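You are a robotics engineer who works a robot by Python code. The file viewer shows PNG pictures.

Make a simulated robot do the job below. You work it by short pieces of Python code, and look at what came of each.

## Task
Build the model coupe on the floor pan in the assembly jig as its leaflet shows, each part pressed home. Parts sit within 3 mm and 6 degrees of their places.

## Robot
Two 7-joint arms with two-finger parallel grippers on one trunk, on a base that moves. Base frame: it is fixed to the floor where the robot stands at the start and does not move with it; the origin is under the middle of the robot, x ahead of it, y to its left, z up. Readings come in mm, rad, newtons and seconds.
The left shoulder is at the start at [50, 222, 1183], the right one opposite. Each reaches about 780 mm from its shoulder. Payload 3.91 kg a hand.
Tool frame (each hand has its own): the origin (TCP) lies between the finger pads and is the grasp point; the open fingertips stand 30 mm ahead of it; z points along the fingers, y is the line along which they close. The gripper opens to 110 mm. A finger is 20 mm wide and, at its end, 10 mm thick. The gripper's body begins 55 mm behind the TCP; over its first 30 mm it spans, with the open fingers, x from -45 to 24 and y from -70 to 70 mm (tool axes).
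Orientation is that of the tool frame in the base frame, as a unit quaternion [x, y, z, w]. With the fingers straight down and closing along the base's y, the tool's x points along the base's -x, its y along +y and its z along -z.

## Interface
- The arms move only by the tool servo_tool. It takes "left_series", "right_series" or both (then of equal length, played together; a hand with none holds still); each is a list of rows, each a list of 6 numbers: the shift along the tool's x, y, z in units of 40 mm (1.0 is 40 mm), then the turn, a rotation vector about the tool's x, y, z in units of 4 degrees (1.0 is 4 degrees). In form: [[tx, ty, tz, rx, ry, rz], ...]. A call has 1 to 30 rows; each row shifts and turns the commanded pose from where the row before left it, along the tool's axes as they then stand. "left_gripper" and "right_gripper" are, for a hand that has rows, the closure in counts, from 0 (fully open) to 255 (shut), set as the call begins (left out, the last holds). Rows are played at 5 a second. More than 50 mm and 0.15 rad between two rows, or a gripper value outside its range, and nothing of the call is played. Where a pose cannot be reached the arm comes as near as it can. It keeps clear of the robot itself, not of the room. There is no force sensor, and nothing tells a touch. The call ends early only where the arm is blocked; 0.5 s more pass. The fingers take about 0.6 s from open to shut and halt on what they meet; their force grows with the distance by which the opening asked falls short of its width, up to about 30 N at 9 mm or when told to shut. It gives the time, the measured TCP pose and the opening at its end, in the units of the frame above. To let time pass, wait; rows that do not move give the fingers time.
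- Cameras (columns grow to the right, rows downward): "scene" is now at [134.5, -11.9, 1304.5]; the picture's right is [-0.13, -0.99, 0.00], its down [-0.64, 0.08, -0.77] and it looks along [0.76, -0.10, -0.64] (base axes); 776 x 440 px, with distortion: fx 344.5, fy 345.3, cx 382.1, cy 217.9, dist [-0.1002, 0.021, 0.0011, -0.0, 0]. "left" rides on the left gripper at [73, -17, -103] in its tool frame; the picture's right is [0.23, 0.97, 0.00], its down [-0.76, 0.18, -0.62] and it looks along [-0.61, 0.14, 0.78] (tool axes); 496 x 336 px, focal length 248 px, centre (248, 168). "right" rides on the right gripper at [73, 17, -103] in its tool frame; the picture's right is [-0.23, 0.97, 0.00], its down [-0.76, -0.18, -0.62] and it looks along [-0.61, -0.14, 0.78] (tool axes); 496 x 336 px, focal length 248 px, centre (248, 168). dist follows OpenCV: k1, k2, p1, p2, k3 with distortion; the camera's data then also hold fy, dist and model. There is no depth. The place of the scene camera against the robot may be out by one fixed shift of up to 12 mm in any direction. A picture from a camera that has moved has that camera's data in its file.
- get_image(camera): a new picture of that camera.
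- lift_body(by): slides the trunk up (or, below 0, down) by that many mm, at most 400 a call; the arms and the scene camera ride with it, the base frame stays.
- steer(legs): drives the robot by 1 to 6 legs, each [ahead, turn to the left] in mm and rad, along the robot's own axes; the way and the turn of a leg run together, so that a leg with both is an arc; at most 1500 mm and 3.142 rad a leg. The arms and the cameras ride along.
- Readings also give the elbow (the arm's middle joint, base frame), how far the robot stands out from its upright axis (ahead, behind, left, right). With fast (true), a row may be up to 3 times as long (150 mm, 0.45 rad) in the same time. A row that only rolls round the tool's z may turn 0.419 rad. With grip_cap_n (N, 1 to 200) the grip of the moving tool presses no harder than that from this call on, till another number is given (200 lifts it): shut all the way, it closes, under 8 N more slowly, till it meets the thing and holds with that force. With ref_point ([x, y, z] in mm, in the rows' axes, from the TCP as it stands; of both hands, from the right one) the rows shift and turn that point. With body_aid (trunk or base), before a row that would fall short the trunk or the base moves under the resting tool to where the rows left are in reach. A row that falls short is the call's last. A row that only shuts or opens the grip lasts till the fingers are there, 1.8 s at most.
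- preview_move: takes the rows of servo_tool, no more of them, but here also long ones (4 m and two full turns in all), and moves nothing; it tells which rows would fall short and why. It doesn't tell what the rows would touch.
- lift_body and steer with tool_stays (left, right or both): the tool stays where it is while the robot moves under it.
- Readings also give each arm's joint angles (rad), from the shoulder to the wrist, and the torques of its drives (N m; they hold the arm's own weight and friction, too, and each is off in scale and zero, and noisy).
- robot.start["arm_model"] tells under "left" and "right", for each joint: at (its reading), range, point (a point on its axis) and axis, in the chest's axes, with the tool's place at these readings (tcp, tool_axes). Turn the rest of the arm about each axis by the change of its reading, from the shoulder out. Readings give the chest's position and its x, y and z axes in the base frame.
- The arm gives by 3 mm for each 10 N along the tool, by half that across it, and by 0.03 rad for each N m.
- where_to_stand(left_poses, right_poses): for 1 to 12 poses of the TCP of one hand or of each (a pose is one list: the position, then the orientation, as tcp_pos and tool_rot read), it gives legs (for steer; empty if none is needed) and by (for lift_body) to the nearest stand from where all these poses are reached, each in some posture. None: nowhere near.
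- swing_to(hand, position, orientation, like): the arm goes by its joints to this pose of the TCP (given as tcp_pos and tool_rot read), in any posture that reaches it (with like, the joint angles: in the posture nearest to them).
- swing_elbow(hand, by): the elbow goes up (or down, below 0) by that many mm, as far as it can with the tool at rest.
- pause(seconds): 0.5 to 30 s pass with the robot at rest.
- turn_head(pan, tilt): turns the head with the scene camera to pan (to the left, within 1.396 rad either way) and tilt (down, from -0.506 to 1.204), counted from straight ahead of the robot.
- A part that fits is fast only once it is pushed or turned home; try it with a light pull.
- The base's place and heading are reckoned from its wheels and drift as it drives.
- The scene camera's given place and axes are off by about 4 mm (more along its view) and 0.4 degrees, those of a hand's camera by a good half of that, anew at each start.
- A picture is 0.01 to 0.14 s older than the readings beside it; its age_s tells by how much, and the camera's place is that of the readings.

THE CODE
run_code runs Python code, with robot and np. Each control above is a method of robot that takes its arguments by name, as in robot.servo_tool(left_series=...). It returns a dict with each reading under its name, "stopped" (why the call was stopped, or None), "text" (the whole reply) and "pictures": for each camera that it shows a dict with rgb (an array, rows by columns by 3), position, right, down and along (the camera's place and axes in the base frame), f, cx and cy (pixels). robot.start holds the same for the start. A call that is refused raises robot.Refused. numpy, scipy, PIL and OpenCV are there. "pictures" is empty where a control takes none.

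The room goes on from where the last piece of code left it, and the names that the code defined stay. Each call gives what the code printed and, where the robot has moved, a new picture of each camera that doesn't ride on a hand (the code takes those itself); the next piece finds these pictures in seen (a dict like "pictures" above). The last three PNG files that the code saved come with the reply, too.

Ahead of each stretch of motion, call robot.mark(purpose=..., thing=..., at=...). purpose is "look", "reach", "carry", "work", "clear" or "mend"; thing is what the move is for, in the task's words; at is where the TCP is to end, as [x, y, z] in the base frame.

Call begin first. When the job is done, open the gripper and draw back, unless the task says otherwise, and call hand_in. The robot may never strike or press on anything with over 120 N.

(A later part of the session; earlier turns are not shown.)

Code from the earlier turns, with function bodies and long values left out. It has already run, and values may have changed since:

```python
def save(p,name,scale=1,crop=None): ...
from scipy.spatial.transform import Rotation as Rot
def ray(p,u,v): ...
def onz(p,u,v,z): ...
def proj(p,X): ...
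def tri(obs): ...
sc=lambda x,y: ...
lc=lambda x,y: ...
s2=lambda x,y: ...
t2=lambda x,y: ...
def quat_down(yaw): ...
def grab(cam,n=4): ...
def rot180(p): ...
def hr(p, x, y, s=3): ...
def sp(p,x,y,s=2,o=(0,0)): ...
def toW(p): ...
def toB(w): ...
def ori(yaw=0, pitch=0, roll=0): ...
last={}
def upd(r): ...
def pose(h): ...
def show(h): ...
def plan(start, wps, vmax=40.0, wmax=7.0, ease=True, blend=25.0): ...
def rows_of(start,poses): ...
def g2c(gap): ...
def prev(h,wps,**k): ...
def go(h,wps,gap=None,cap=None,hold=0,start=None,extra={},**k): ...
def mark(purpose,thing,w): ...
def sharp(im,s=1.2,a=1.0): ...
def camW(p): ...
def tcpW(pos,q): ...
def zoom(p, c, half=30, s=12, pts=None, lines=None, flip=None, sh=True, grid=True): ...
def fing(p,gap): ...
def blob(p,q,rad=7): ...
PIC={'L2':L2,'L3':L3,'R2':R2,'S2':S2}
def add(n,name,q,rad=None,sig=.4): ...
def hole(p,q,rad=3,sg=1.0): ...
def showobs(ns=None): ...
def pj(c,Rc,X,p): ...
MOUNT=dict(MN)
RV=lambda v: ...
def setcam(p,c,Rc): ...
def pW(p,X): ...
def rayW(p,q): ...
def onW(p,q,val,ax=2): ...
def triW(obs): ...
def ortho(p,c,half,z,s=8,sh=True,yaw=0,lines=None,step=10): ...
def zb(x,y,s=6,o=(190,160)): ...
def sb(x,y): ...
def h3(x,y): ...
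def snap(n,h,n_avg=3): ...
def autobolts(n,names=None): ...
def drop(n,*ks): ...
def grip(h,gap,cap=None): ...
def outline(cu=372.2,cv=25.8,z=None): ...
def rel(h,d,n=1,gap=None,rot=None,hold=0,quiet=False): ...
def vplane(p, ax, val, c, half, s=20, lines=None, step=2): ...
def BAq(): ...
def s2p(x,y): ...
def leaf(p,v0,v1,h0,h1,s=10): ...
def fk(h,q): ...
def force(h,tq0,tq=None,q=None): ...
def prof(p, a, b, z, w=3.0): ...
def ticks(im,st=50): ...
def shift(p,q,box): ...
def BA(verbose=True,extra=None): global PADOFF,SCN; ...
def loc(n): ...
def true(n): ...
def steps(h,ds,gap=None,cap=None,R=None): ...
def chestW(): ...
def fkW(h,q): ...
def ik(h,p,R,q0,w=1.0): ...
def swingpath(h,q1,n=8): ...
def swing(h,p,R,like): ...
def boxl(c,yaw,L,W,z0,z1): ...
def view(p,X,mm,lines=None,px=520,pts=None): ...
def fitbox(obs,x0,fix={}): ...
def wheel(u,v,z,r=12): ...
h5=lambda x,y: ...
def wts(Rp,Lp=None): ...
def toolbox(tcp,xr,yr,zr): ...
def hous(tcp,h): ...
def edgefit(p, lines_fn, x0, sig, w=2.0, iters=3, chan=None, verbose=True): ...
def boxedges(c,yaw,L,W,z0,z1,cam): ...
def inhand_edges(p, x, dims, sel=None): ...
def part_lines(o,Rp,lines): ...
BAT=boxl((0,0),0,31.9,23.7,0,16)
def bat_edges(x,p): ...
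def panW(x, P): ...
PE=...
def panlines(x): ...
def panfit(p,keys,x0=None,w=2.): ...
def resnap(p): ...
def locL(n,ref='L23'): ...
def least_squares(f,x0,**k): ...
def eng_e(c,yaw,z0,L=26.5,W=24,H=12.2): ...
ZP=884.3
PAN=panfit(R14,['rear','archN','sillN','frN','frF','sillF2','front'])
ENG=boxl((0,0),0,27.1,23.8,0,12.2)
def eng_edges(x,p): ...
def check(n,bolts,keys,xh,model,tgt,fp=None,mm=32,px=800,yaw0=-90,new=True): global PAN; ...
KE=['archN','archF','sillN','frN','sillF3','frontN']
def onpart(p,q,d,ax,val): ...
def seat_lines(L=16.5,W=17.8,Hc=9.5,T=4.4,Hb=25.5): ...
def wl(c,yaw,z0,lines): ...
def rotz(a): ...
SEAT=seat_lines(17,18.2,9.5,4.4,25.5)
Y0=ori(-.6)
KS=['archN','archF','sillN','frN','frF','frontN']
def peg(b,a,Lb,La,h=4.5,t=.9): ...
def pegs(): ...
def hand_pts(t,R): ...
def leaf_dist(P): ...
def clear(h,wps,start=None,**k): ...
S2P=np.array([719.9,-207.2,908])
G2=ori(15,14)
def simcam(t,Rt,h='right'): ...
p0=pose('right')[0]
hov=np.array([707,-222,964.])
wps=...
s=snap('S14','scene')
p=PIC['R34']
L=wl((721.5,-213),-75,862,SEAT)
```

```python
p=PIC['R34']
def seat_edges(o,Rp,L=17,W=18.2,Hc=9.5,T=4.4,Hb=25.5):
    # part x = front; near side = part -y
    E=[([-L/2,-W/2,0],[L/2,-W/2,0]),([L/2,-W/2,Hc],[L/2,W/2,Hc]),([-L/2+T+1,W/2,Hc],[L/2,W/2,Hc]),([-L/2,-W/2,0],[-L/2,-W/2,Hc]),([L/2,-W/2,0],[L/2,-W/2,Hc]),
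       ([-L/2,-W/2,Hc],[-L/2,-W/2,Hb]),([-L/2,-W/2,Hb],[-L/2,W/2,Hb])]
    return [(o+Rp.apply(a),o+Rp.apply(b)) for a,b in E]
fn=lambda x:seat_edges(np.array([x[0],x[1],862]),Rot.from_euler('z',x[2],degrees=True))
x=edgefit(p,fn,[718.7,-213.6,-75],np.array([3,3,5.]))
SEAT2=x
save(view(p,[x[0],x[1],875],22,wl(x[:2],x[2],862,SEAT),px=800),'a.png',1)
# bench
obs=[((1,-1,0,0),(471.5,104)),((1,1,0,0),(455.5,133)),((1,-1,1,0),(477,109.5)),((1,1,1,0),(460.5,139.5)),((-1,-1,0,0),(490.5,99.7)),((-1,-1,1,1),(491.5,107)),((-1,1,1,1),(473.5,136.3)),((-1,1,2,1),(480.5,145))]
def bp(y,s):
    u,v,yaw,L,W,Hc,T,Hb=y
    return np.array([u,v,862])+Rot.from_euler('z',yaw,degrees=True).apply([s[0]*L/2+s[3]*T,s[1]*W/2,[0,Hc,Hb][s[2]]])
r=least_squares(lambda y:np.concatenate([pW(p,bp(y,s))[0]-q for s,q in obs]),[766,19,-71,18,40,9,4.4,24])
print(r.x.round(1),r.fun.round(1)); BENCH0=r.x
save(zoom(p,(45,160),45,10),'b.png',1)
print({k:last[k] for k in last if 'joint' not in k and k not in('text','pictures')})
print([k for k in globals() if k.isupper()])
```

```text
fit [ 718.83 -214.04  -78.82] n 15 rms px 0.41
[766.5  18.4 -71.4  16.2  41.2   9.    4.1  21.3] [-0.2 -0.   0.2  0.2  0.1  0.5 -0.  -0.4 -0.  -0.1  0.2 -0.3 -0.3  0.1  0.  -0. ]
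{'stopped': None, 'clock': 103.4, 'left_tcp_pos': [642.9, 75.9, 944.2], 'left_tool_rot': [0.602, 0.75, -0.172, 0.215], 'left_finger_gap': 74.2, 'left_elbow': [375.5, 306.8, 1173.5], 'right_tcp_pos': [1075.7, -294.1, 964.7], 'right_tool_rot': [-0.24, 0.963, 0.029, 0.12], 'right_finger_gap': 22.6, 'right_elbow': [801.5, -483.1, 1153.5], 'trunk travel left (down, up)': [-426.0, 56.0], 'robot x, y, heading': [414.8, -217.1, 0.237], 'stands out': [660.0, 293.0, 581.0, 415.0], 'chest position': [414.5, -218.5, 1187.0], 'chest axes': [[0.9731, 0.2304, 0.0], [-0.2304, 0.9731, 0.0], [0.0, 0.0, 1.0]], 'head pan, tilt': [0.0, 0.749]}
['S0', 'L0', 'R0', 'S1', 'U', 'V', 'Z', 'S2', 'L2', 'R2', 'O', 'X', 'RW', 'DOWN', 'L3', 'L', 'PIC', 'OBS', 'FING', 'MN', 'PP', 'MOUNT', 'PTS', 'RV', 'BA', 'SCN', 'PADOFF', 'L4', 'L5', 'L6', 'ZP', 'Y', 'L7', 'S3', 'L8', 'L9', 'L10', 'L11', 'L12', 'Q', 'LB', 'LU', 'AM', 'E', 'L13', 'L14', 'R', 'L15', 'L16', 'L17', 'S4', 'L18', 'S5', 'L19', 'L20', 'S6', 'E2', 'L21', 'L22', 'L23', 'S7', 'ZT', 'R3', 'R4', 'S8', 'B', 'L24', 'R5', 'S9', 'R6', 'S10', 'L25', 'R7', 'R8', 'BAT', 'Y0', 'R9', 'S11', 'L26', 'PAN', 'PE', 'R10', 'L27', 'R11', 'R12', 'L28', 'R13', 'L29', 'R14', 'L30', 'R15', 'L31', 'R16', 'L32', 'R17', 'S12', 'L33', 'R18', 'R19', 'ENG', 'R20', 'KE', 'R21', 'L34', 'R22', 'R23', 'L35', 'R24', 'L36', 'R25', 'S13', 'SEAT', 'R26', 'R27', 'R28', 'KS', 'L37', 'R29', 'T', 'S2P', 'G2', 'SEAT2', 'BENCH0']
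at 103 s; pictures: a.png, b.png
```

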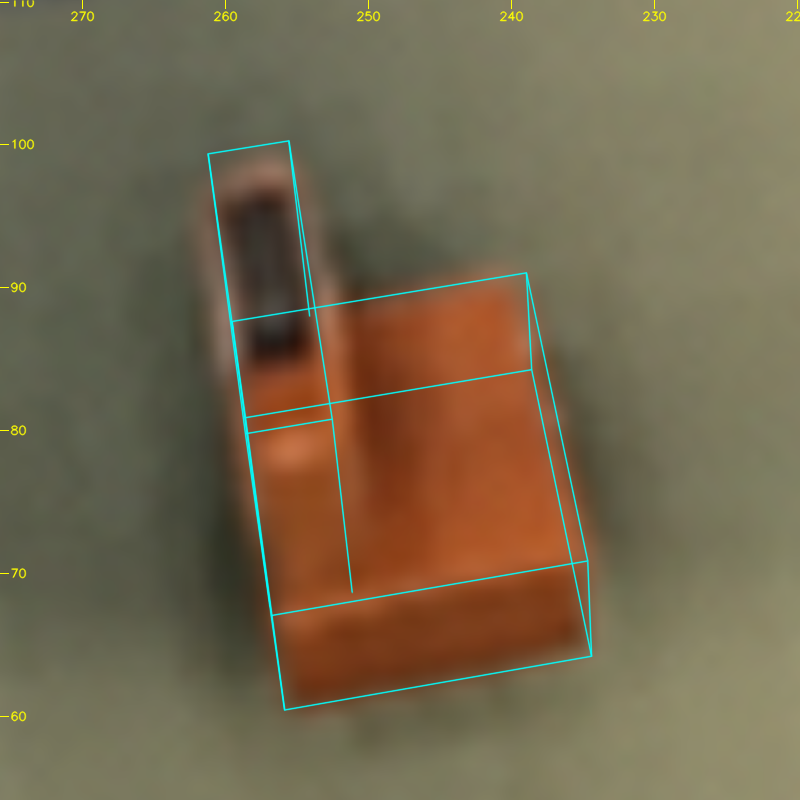

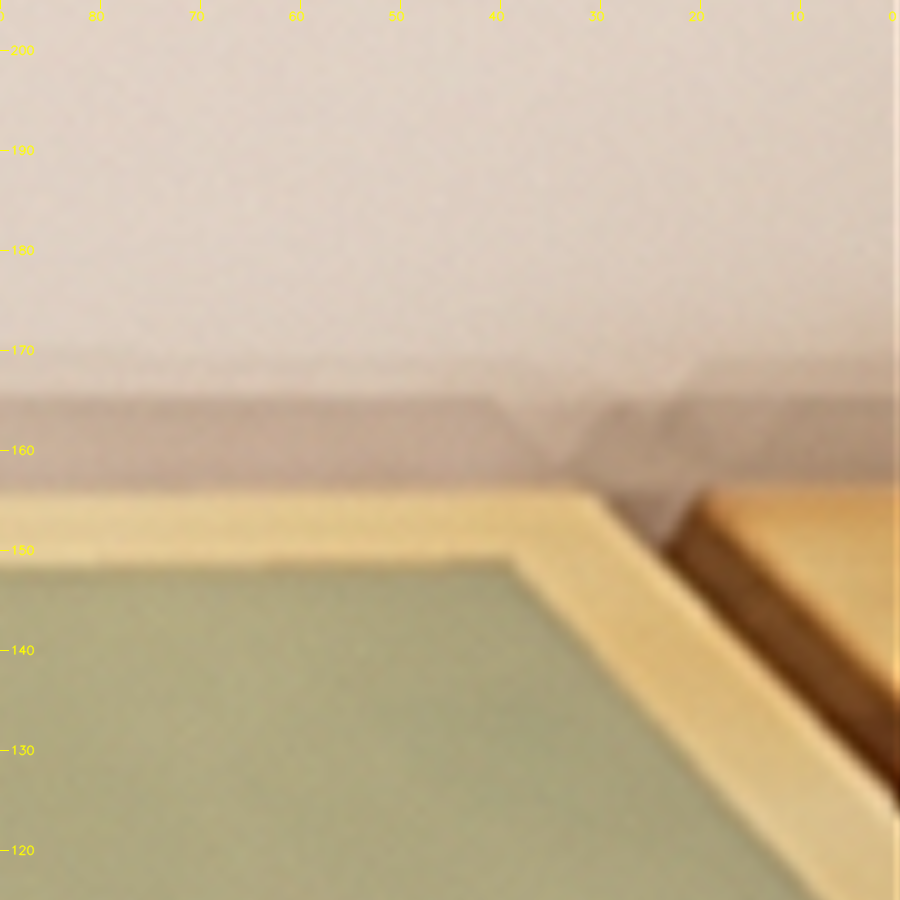

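```python
G2=ori(13,14)
S2P=np.array([711.5,-209.2,906.3])
mark('reach','seat',S2P)
wps=[(np.array([707.5,-210.3,934]),G2),(S2P,G2)]
clear('right',wps)
go('right',wps,vmax=22)
p=snap('R35','right')
x=edgefit(p,lambda x:fn(x)[:2]+fn(x)[3:6],SEAT2,np.array([2,2,3.]))
save(view(p,[x[0],x[1],878],30,wl(x[:2],x[2],862,SEAT),px=800),'a.png',1); save(rot180(p),'b.png',2)
t,Rt=p['tcp']; print('seat in tool',Rt.inv().apply(np.array([x[0],x[1],862])-t).round(2))
```

```text
min leaflet clearance 25 at [ 707. -215.  948.]
right W [ 711.752 -208.778  907.   ] yaw 13.04 pitch 13.92 roll 0.11 gap 22.6 stopped None t 104.8 q [1.346, 0.433, -1.445, 0.878, 1.34, -1.229, 0.236] elb [ 401.077 -325.357 1124.3  ]
   err [0.252 0.422 0.7  ] [0.084 0.097 0.069] rows 5 tq [20.29, 1.94, 3.39, 1.01, -0.13, 0.28, 0.07]
fit [ 718.64 -214.4   -77.55] n 12 rms px 0.53
seat in tool [ 5.53 -7.1  44.98]
at 105 s; pictures: scene, a.png, b.png
```

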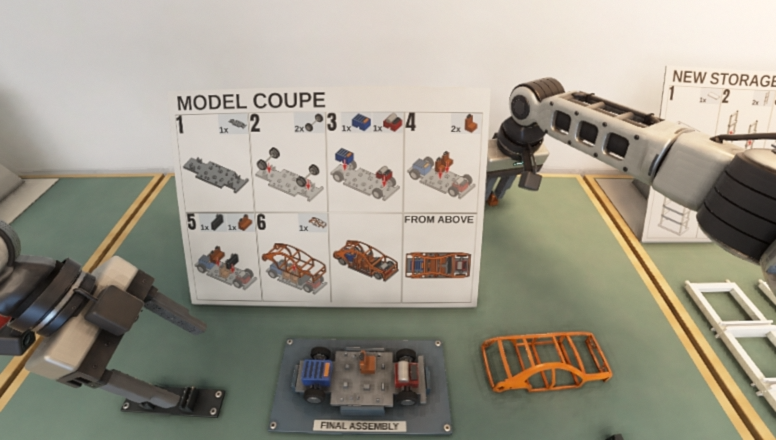

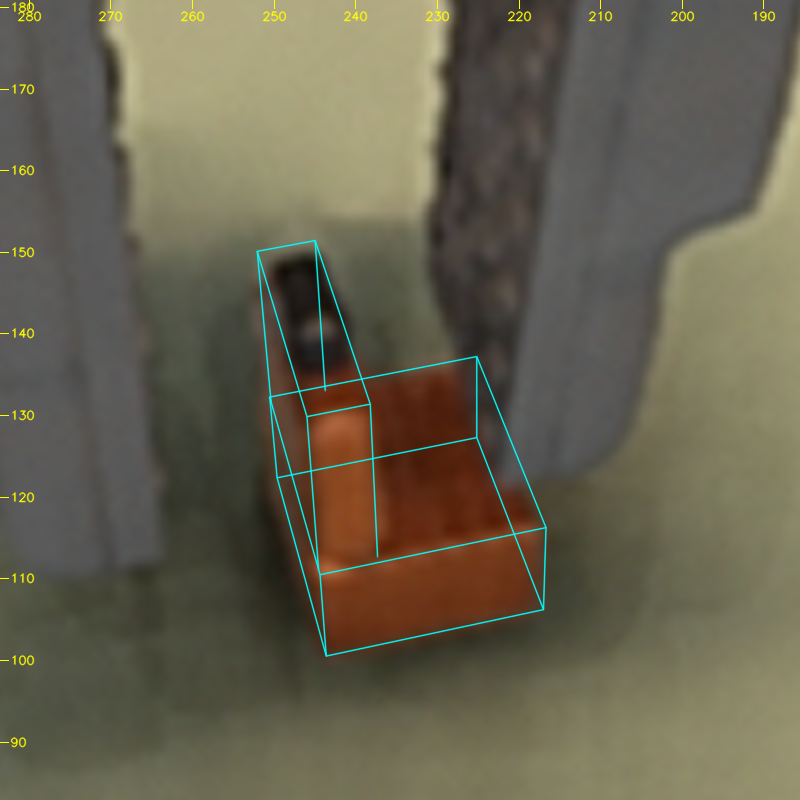

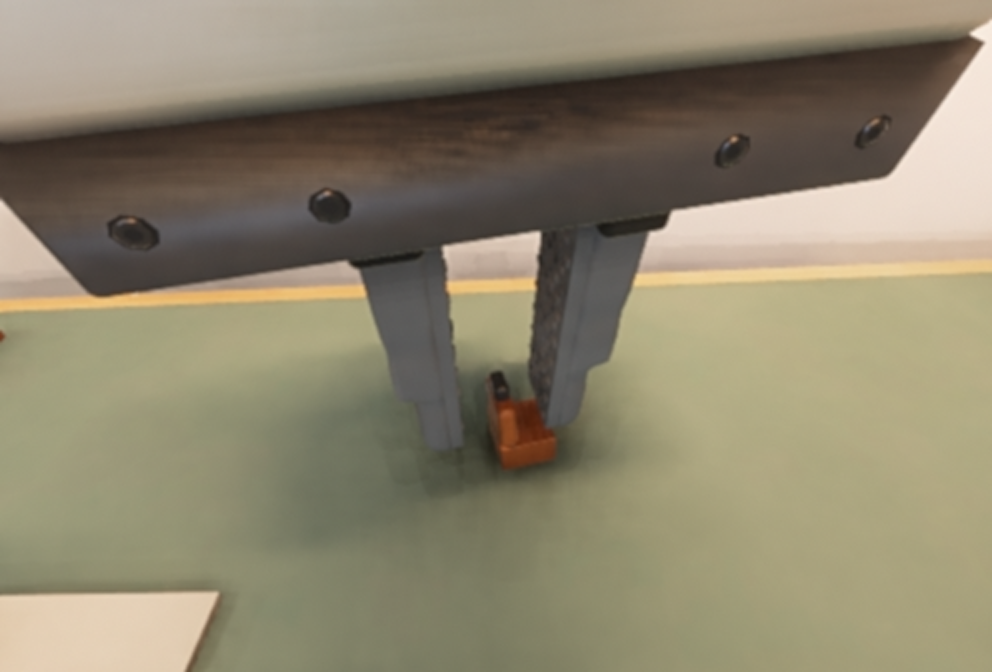

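```python
steps('right',[[0.2,-1.0,-1.2],[0,0,0],[0,0,0],[0,0,0],[0,0,0]],gap=0,cap=25,R=G2)
p=snap('R36','right')
t,Rt=p['tcp']
fn2=lambda x:[fn(x)[i] for i in (0,3,4,5)]
x=edgefit(p,fn2,[718.5,-213.8,-77],np.array([2,2,2.]))
save(view(p,[x[0],x[1],878],30,wl(x[:2],x[2],862,SEAT),px=800),'a.png',1)
print('seat in tool',Rt.inv().apply(np.array([x[0],x[1],862])-t).round(2))
```

```text
right W [ 712.151 -209.279  906.4  ] yaw 13.04 pitch 13.92 roll 0.11 gap 4.3 stopped None t 105.9 q [1.342, 0.433, -1.445, 0.873, 1.34, -1.225, 0.229] elb [ 403.343 -328.024 1123.9  ]
   asked [ 0.2 -1.  -1.2] moved [ 0.4 -0.5 -0.6] tq [20.7, 1.79, 3.48, 0.81, -0.06, 0.21, 0.03]
fit [ 718.83 -213.29  -77.53] n 9 rms px 0.27
seat in tool [ 5.22 -5.45 44.44]
at 106 s; pictures: scene, a.png
```

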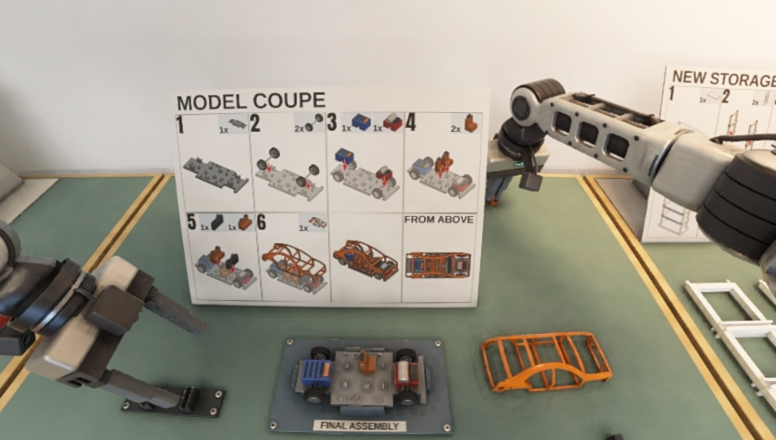

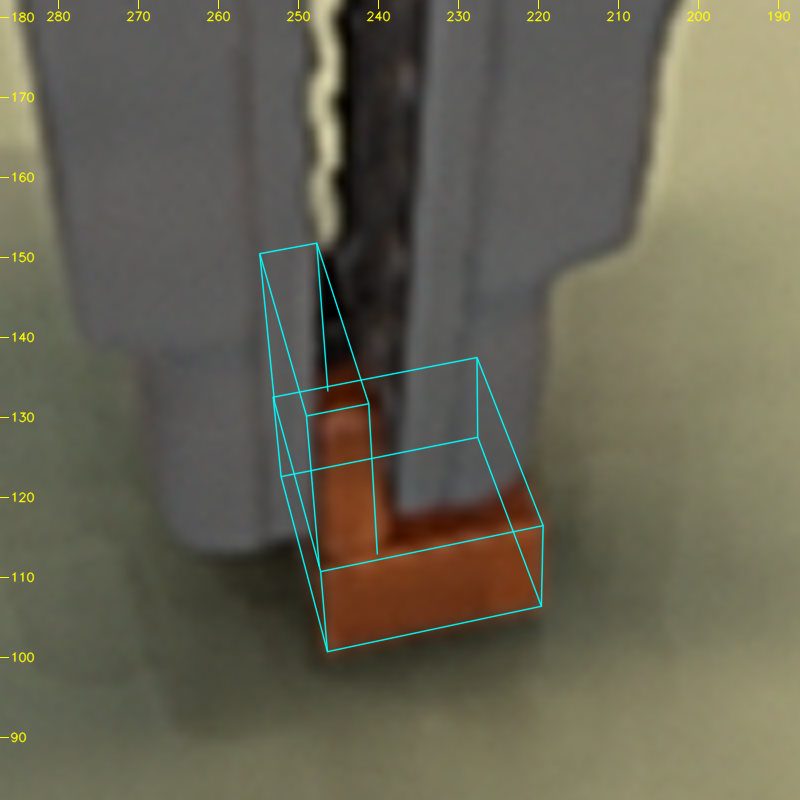

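```python
XH=(Rt.inv().apply(np.array([x[0],x[1],862])-t),Rt.inv()*Rot.from_euler('z',-77,degrees=True))
def tcp_for(T,yaw,XH):
    R=Rot.from_euler('z',yaw,degrees=True)*XH[1].inv(); return np.array(T)-R.apply(XH[0]),R
def check2(n,bolts,keys,XH,model,tgt,fp=None,mm=32,px=800,yaw0=-90,new=True):
    global PAN
    p=snap(n,'right') if new else PIC[n]
    if bolts and new: autobolts(n,bolts); loc(n); p['tcp']=p['true']
    if keys: PAN=panfit(p,keys)
    t,Rt=p['tcp']; o=t+Rt.apply(XH[0]); Rp=Rt*XH[1]; T=panW(PAN,tgt); e=Rp.as_euler('ZYX',degrees=True)
    print('part base',o.round(2),e.round(2),'target',T.round(2),'NEED',(T-o).round(2),'dyaw %.2f'%(yaw0+PAN[2]-e[0]))
    L=part_lines(o,Rp,model)+[panlines(PAN)]
    if fp: L+=[(boxl(T,yaw0+PAN[2],*fp,ZP,ZP)[0],(255,0,0))]
    return p,view(p,o+[0,0,5],mm,L,px=px),T-o
T=panW(PAN,[-13,-8.1,0]); tp,YS=tcp_for(T,-90+PAN[2],XH); print(tp,YS.as_euler('ZYX',degrees=True))
YS=ori(PAN[2],14)
wps=[(np.array([708,-214,935]),G2),(np.array([695,-235,962]),G2),(np.array([650,-252,975]),G2),(np.array([560,-255,990]),ori(11,14)),(np.array([460,-200,992]),ori(7,14)),(np.array([375,-50,980]),ori(2,14)),(tp+[0,-2,32],YS),(tp+[0,0,11],YS)]
clear('right',wps); print(prev('right',wps))
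mark('carry','seat',tp)
go('right',wps)
free=last['right_joint torques']
p=snap('R37','right'); save(rot180(p),'b.png',2)
```

```text
[352.916  23.885 928.7  ] [179.513  13.883 179.966]
min leaflet clearance 29 at [ 704. -220.  943.]
every row is in reach
right W [352.884  25.078 939.6  ] yaw -0.88 pitch 13.88 roll 0.17 gap 4.3 stopped None t 109.8 q [1.396, 0.136, -1.67, 2.161, 1.143, -1.679, 2.047] elb [ 419.941 -242.169 1130.2  ]
   err [-0.032  1.194 -0.1  ] [ 0.169  0.116 -0.224] rows 17 tq [12.61, 0.25, 4.04, 1.37, -0.23, -0.01, -0.04]
at 110 s; pictures: scene, b.png
```

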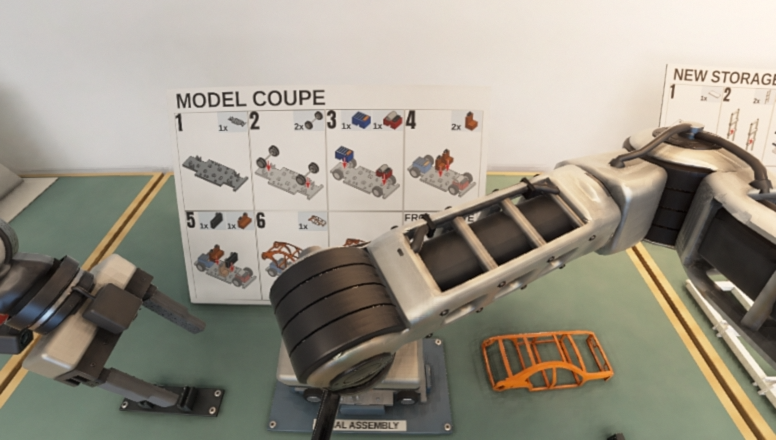

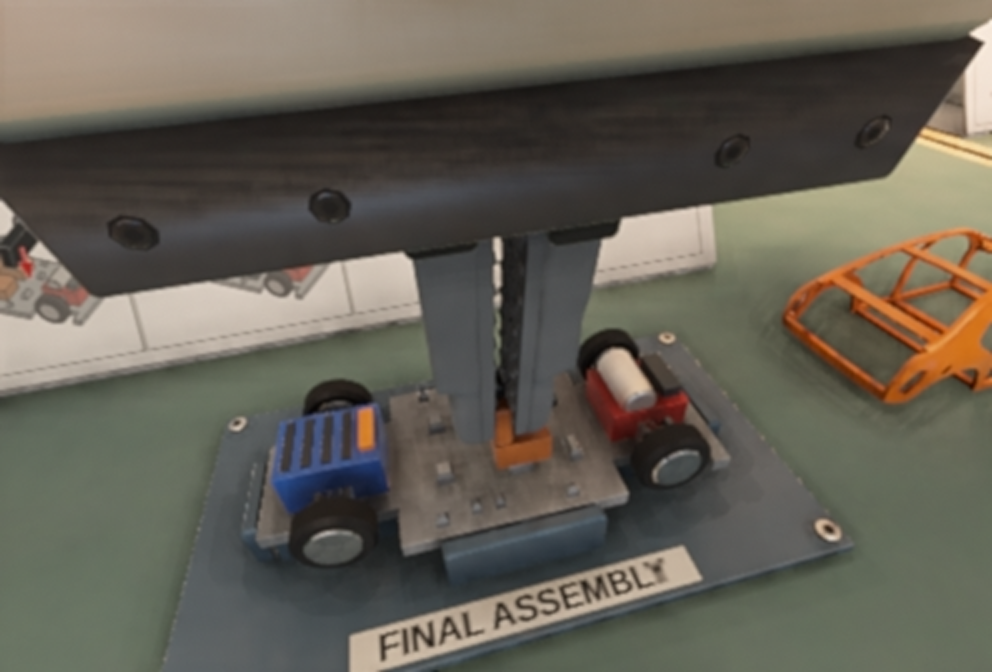

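```python
print(KS,KE); print(PE if not hasattr(PE,'shape') else PE.shape)
autobolts('R37',['jBL','jFR','jBR']); loc('R37'); PIC['R37']['tcp']=PIC['R37']['true']
p,im,need=check2('R37',None,None,XH,SEAT,[-13,-8.1,0],(17,18.2),mm=70,px=1000,new=False)
save(im,'a.png',1)
print('slip',shift(PIC['R36'],PIC['R37'],(222,102,246,120)))
```

```text
['archN', 'archF', 'sillN', 'frN', 'frF', 'frontN'] ['archN', 'archF', 'sillN', 'frN', 'sillF3', 'frontN']
{'rear': ((-18.8, 76.3), (18.8, 76.3)), 'rearF': ((18.8, 76.3), (18.8, 64)), 'rearN': ((-18.8, 76.3), (-18.8, 64)), 'archF': ((18.8, 33.1), (32.2, 33.1)), 'archN': ((-18.8, 33.1), (-32.2, 33.1)), 'sillF': ((32.2, 33.1), (32.2, -38.4)), 'sillN': ((-32.2, 33.1), (-32.2, -38.4)), 'frF': ((32.2, -38.4), (18.8, -38.4)), 'frN': ((-32.2, -38.4), (-18.8, -38.4)), 'front': ((-28.5, -76.3), (28.5, -76.3)), 'sillF2': ((32.2, -10), (32.2, -38.4)), 'sillF1': ((32.2, 33.1), (32.2, 10)), 'frontN': ((-28.5, -76.3), (-5, -76.3)), 'sillF3': ((32.2, 33.1), (32.2, -15))}
jBL [ 1.45 -1.14]; jFR [ 0.41 -2.45]; jBR [ 0.39 -1.3 ]; 
R37 dpose [ 1.07 -1.    0.25  0.07 -0.01 -0.08] res [-0. -0. -0.  0.  0.  0.] [353.95  24.08 939.85]
part base [359.52  18.53 895.46] [-90.9   -0.07   0.07] target [358.46  18.41 884.3 ] NEED [ -1.06  -0.11 -11.16] dyaw 0.29
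slip [ 0.53 -0.4 ]
at 110 s; pictures: a.png
```

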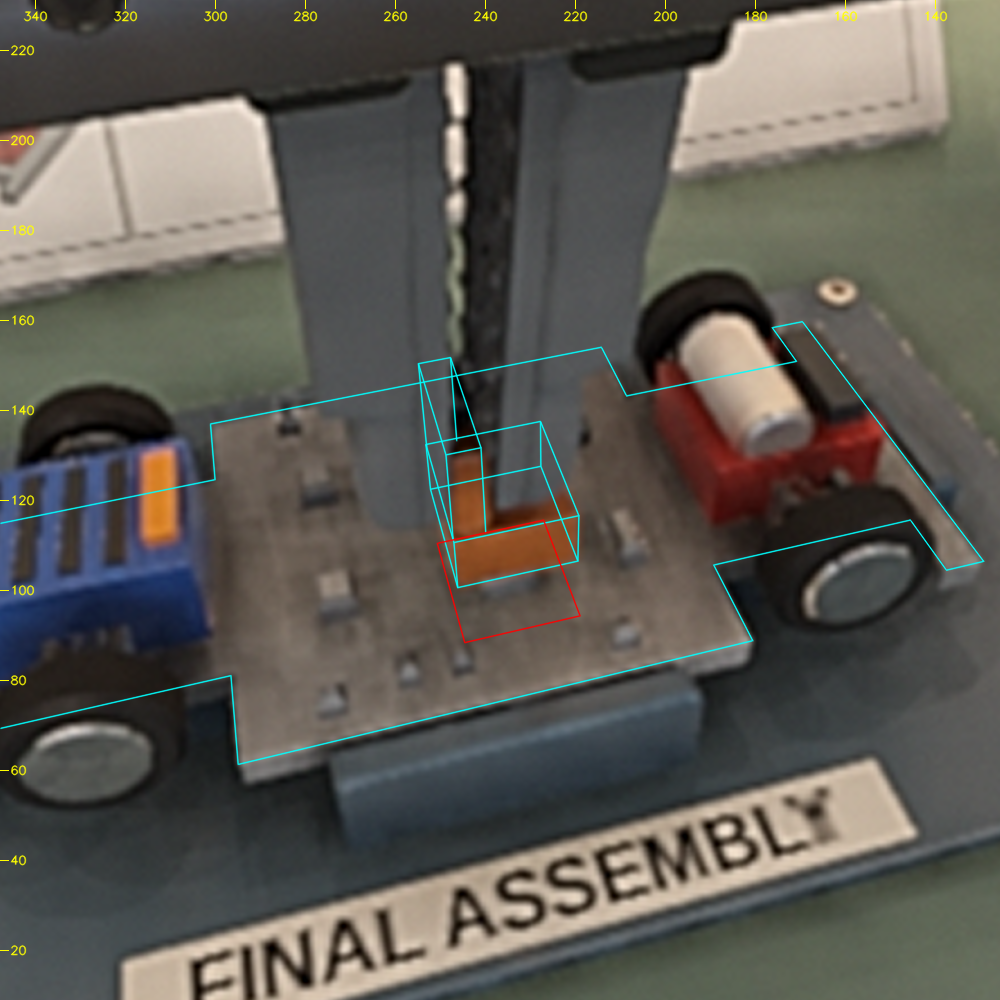

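```python
K2=['archN','archF','frN','sillF1']
print(panfit(PIC['R37'],K2))
steps('right',[[-1.1,-.1,-3],[0,0,-2.2]],R=YS)
free=last['right_joint torques']
p,im,need=check2('R38',['jBL','jFR','jBR'],K2,XH,SEAT,[-13,-8.1,0],(17,18.2))
save(im,'a.png',1)
```

```text
fit [371.    26.31  -0.82] n 12 rms px 0.10
[371.003  26.306  -0.821]
right W [352.725  23.474 933.4  ] yaw -0.75 pitch 13.98 roll 0.03 gap 4.3 stopped None t 110.5 q [1.386, 0.136, -1.684, 2.162, 1.126, -1.674, 2.049] elb [ 421.43  -241.481 1126.2  ]
   asked [-1.1 -0.1 -5.2] moved [-0.2 -1.6 -6.2] tq [12.58, -0.9, 4.03, 0.85, -0.25, -0.02, 0.05]
jBL [-1.24 -0.06]; jFR [ 0.37 -0.94]; jBR [-0.15 -0.35]; 
R38 dpose [-0.2   0.24  0.88 -0.05  0.08 -0.15] res [ 0.2 -0.  -0.   0.2 -0.1 -0.2] [352.53  23.71 934.28]
fit [370.91  26.1   -1.07] n 12 rms px 0.24
part base [358.11  18.19 889.89] [-90.64  -0.06   0.04] target [357.76  18.24 884.3 ] NEED [-0.35  0.05 -5.59] dyaw -0.43
at 111 s; pictures: scene, a.png
```

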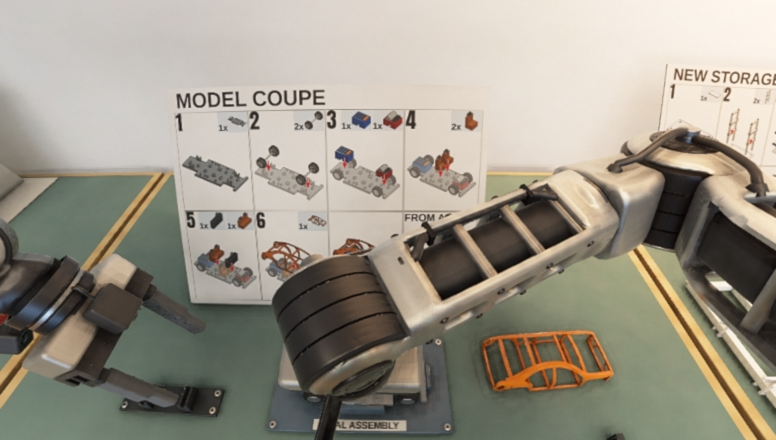

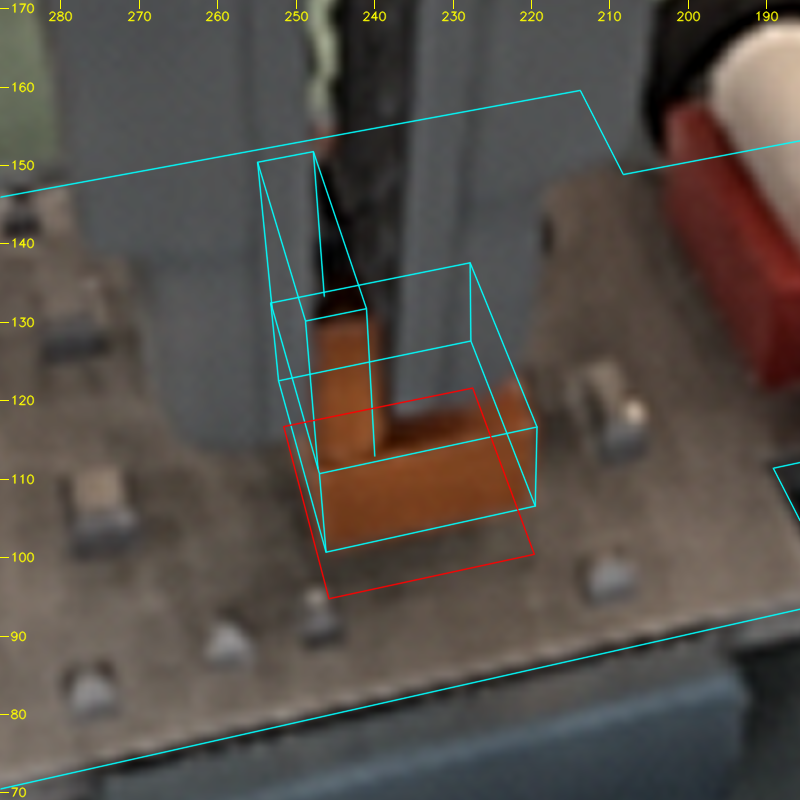

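```python
steps('right',[[-.1,0,-2.5],[0,0,-2.5],[0,0,-2.3]],R=YS)
F,_=force('right',free); print(F)
p,im,need=check2('R39',['jBL','jFR','jBR'],K2,XH,SEAT,[-13,-8.1,0],(17,18.2))
if abs(need[2])<1.2 and F[2]<10:
    mark('work','seat',pose('right')[0]+[0,0,-.3])
    steps('right',[[0,0,-2.5],[0,0,-2.5],[0,0,-2.5]],R=YS)
    print(force('right',free))
    p,im,need=check2('R40',['jBL','jFR','jBR'],K2,XH,SEAT,[-13,-8.1,0],(17,18.2))
save(im,'a.png',1)
```

```text
right W [353.51   24.219 927.3  ] yaw -0.75 pitch 14.21 roll 0.00 gap 4.3 stopped None t 111.4 q [1.375, 0.136, -1.698, 2.157, 1.107, -1.667, 2.049] elb [ 421.664 -239.996 1121.7  ]
   asked [-0.1  0.  -7.3] moved [ 0.8  0.7 -6.1] tq [10.85, -1.81, 3.22, 1.75, 0.29, 0.16, 0.07]
[3.2 0.5 1.6]
jBL [-0.53 -0.25]; jFR [ 1.69 -1.6 ]; jBR [ 0.96 -0.51]; 
R39 dpose [-0.26 -0.53  1.12 -0.04  0.12 -0.17] res [ 0.3 -0.1  0.   0.4 -0.4 -0.3] [353.25  23.69 928.42]
fit [370.91  26.32  -0.84] n 13 rms px 0.28
part base [359.    18.17 884.05] [-90.67  -0.05   0.28] target [357.8   18.41 884.3 ] NEED [-1.21  0.24  0.25] dyaw -0.17
right W [352.902  24.254 928.   ] yaw -0.63 pitch 14.57 roll 0.07 gap 4.3 stopped None t 112.1 q [1.374, 0.134, -1.703, 2.155, 1.096, -1.669, 2.051] elb [ 419.693 -241.908 1121.7  ]
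   asked [ 0.   0.  -7.5] moved [-0.6  0.   0.7] tq [5.15, -0.92, -0.17, 0.24, 0.57, 1.07, 0.13]
(array([ 1.9, -2.5, 20.4]), array([-2.14,  0.18,  0.88,  0.16, -0.26, -0.08,  0.08]))
jBL [0.3  0.34]; jFR [ 0.48 -0.79]; jBR [ 0.25 -0.15]; 
R40 dpose [ 0.09 -0.32  0.03  0.04  0.07 -0.13] res [ 0.1 -0.1  0.   0.1 -0.1 -0.1] [352.99  23.93 928.03]
fit [371.57  26.45  -0.7 ] n 13 rms px 0.23
part base [359.03  18.35 883.71] [-90.66  -0.13   0.65] target [358.47  18.51 884.3 ] NEED [-0.57  0.16  0.59] dyaw -0.05
at 112 s; pictures: scene, a.png
```

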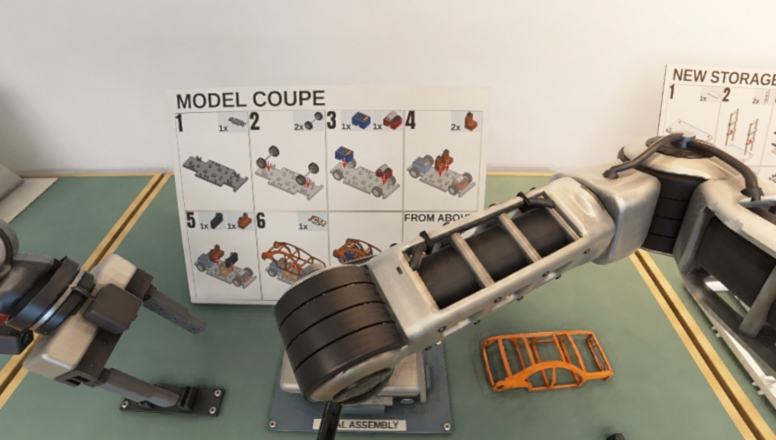

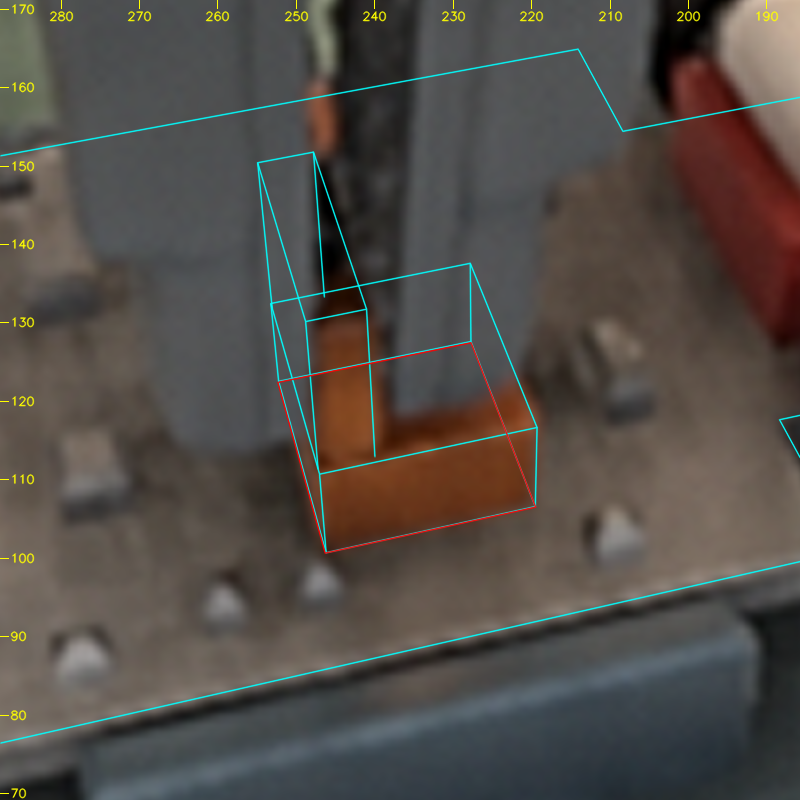

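```python
mark('work','seat',pose('right')[0]+[0,0,2])
steps('right',[[0,0,4.5],[0,0,4.3],[0,0,2.6]],R=YS)
print(force('right',free))
p=snap('R41','right'); autobolts('R41',['jBL','jFR','jBR']); loc('R41')
a,b=PIC['R40'],PIC['R41']
X=panW(PAN,[-27,10,3]); print('pan point would shift by',(pW(b,X)-pW(a,X)).round(2))
print('part',shift(a,b,(220,100,248,120)),'pan',shift(a,b,(200,82,285,112)),'label',shift(a,b,(170,25,300,55)),'batt',shift(a,b,(305,100,360,135)),'eng',shift(a,b,(160,125,200,165)))
save(np.hstack([zoom(a,(240,100),80,4),zoom(b,(240,100),80,4)]),'a.png',1)
```

```text
right W [352.118  23.509 928.7  ] yaw -0.52 pitch 14.09 roll -0.01 gap 4.3 stopped None t 113.0 q [1.384, 0.136, -1.705, 2.157, 1.11, -1.656, 2.051] elb [ 418.667 -238.291 1124.6  ]
   asked [ 0.   0.  11.4] moved [-0.8 -0.7  0.7] tq [12.9, -1.11, 4.39, 2.29, 0.16, 0.18, 0.09]
(array([ 2.9,  0.3, -3.1]), array([ 0.42,  0.55, -0.16,  0.41, -0.02,  0.06,  0.04]))
jBL [-0.64 -1.68]; jFR [-0.33 -2.43]; jBR [-0.67 -1.43]; 
R41 dpose [ 0.82 -0.02  1.16 -0.06  0.   -0.08] res [ 0.   0.1 -0.2  0.1  0.2 -0.1] [352.94  23.49 929.86]
pan point would shift by [[ 0.45 -1.61]]
part [-0.07 -0.21] pan [-0.15 -0.57] label [ 0.26 -1.51] batt [0.15 0.22] eng [ 0.17 -0.25]
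at 113 s; pictures: scene, a.png
```

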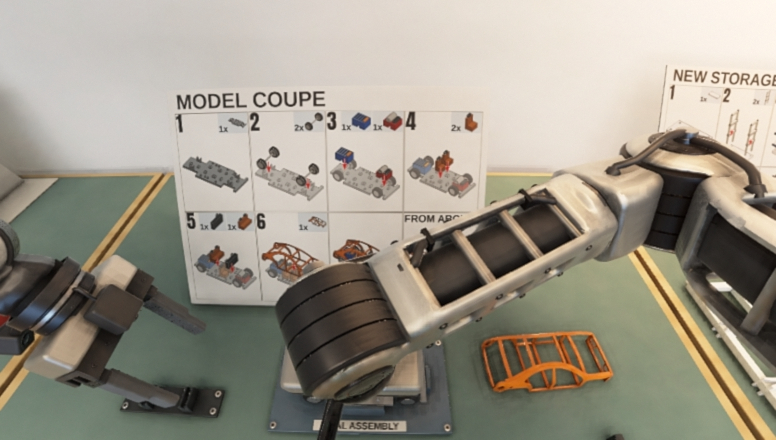

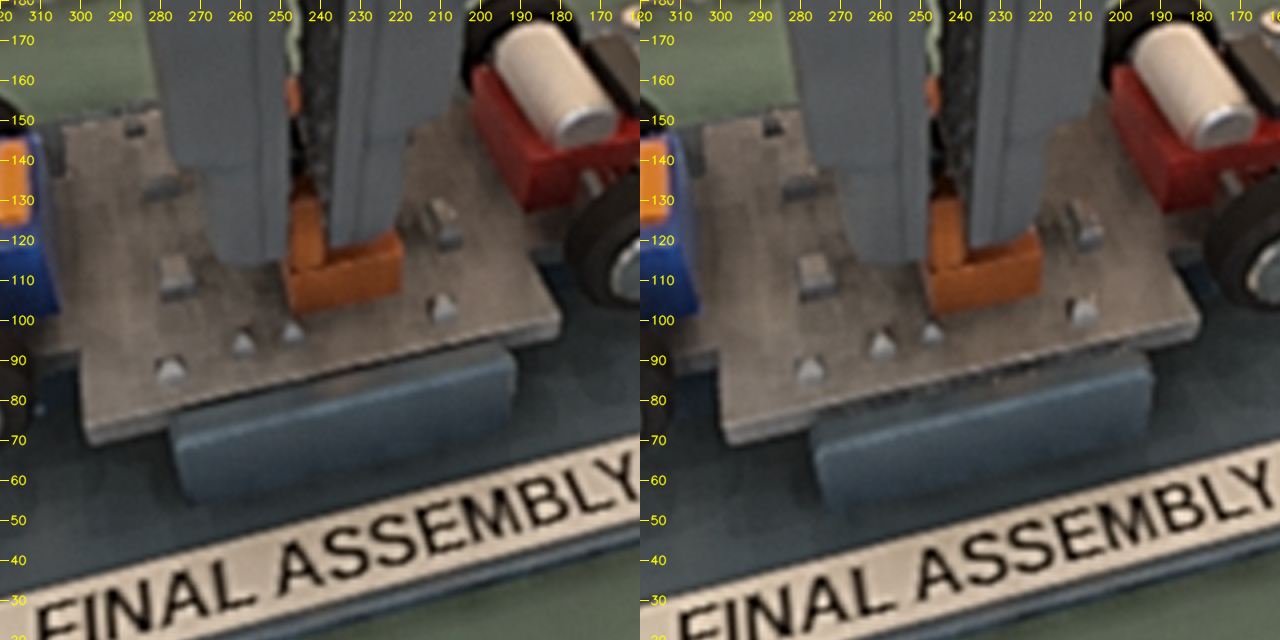

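```python
print(BAT,ENG)
for n in PIC:
    p=PIC[n]; X=np.array([282,-265,872.])
    c=pW(p,X)[0]; d=(X-p['W'][0])@p['W'][1].apply([0,0,1])
    h,w=p['rgb'].shape[:2]
    if d>0 and 0<c[0]<w and 0<c[1]<h and n[0]!='L': print(n,c.round(0),round(d),p['W'][0].round(0))
X=[282,-265,872]
save(np.hstack([view(PIC[n],X,40,px=500) for n in ['R2','R3','S2','S7']]),'a.png',1)
```

```text
[array([[ 15.95,  11.85,   0.  ],
       [ 15.95, -11.85,   0.  ],
       [-15.95, -11.85,   0.  ],
       [-15.95,  11.85,   0.  ],
       [ 15.95,  11.85,   0.  ]]), array([[ 15.95,  11.85,  16.  ],
       [ 15.95, -11.85,  16.  ],
       [-15.95, -11.85,  16.  ],
       [-15.95,  11.85,  16.  ],
       [ 15.95,  11.85,  16.  ]]), array([[15.95, 11.85,  0.  ],
       [15.95, 11.85, 16.  ]]), array([[ 15.95, -11.85,   0.  ],
       [ 15.95, -11.85,  16.  ]]), array([[-15.95, -11.85,   0.  ],
       [-15.95, -11.85,  16.  ]]), array([[-15.95,  11.85,   0.  ],
       [-15.95,  11.85,  16.  ]])] [array([[ 13.55,  11.9 ,   0.  ],
       [ 13.55, -11.9 ,   0.  ],
       [-13.55, -11.9 ,   0.  ],
       [-13.55,  11.9 ,   0.  ],
       [ 13.55,  11.9 ,   0.  ]]), array([[ 13.55,  11.9 ,  12.2 ],
       [ 13.55, -11.9 ,  12.2 ],
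       [-13.55, -11.9 ,  12.2 ],
       [-13.55,  11.9 ,  12.2 ],
       [ 13.55,  11.9 ,  12.2 ]]), array([[13.55, 11.9 ,  0.  ],
       [13.55, 11.9 , 12.2 ]]), array([[ 13.55, -11.9 ,   0.  ],
       [ 13.55, -11.9 ,  12.2 ]]), array([[-13.55, -11.9 ,   0.  ],
       [-13.55, -11.9 ,  12.2 ]]), array([[-13.55,  11.9 ,   0.  ],
       [-13.55,  11.9 ,  12.2 ]])]
S2 [597. 386.] 399 [ 131.   -1. 1296.]
S3 [596. 387.] 401 [ 131.   -1. 1299.]
S4 [598. 386.] 397 [ 131.   -2. 1293.]
S5 [597. 386.] 399 [ 131.   -1. 1296.]
S6 [597. 387.] 399 [ 133.   -1. 1296.]
S7 [596. 387.] 400 [ 133.   -1. 1298.]
S8 [597. 387.] 399 [ 133.   -1. 1297.]
S9 [597. 387.] 399 [ 133.   -1. 1297.]
R17 [297. 308.] 376 [ 688. -304. 1033.]
R18 [305. 334.] 351 [ 689. -308. 1002.]
R19 [306. 335.] 349 [ 690. -306. 1000.]
at 113 s; pictures: a.png
```

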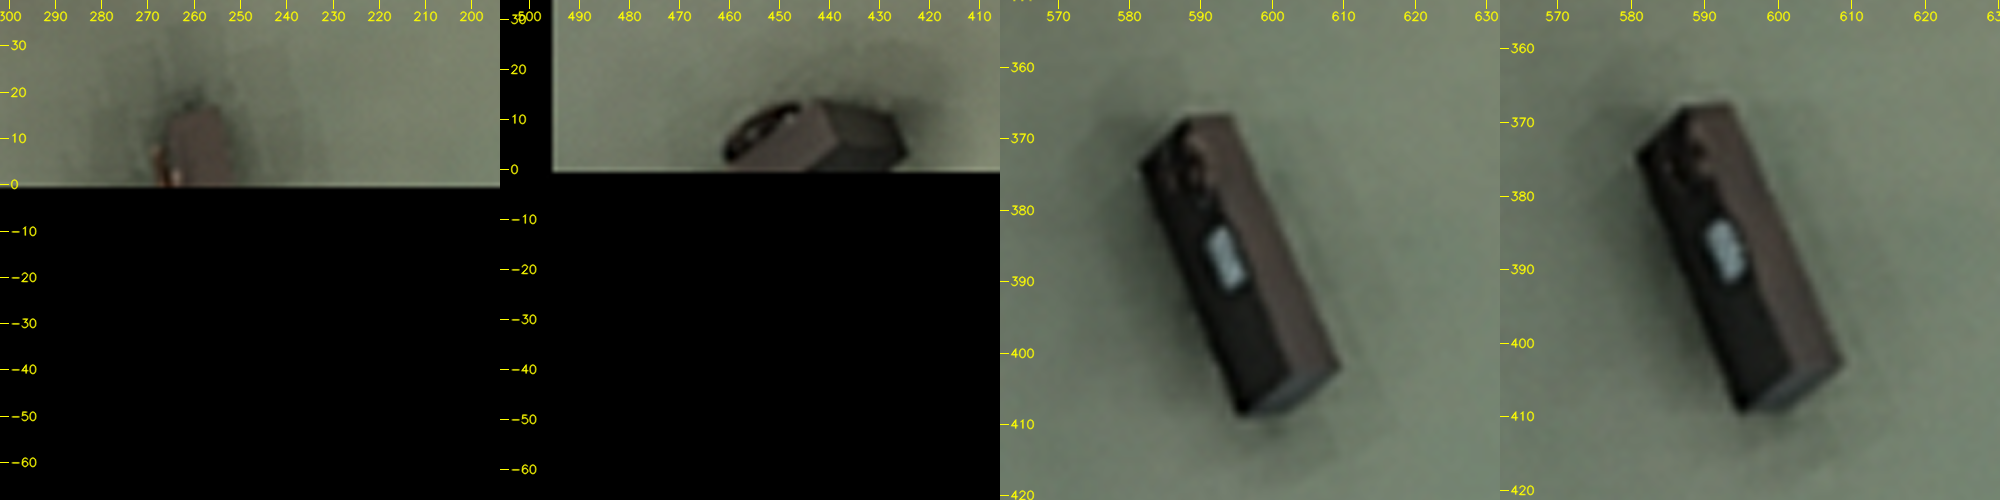

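```python
p=PIC['S2']
save(zoom(p,(596,388),28,16),'a.png',1)
print(BAT[1][0]); 
ims=[leaf(PIC[n],292,185,5,140,7) for n in ['S10','S12','S13','S14']]
save(np.mean(ims,0).astype(np.uint8),'b.png',1)
ims=[leaf(PIC[n],-25,-140,5,140,9) for n in ['S10','S12','S13','S14']]
save(np.mean(ims,0).astype(np.uint8),'c.png',1)
```

```text
[15.95 11.85 16.  ]
at 113 s; pictures: a.png, b.png, c.png
```

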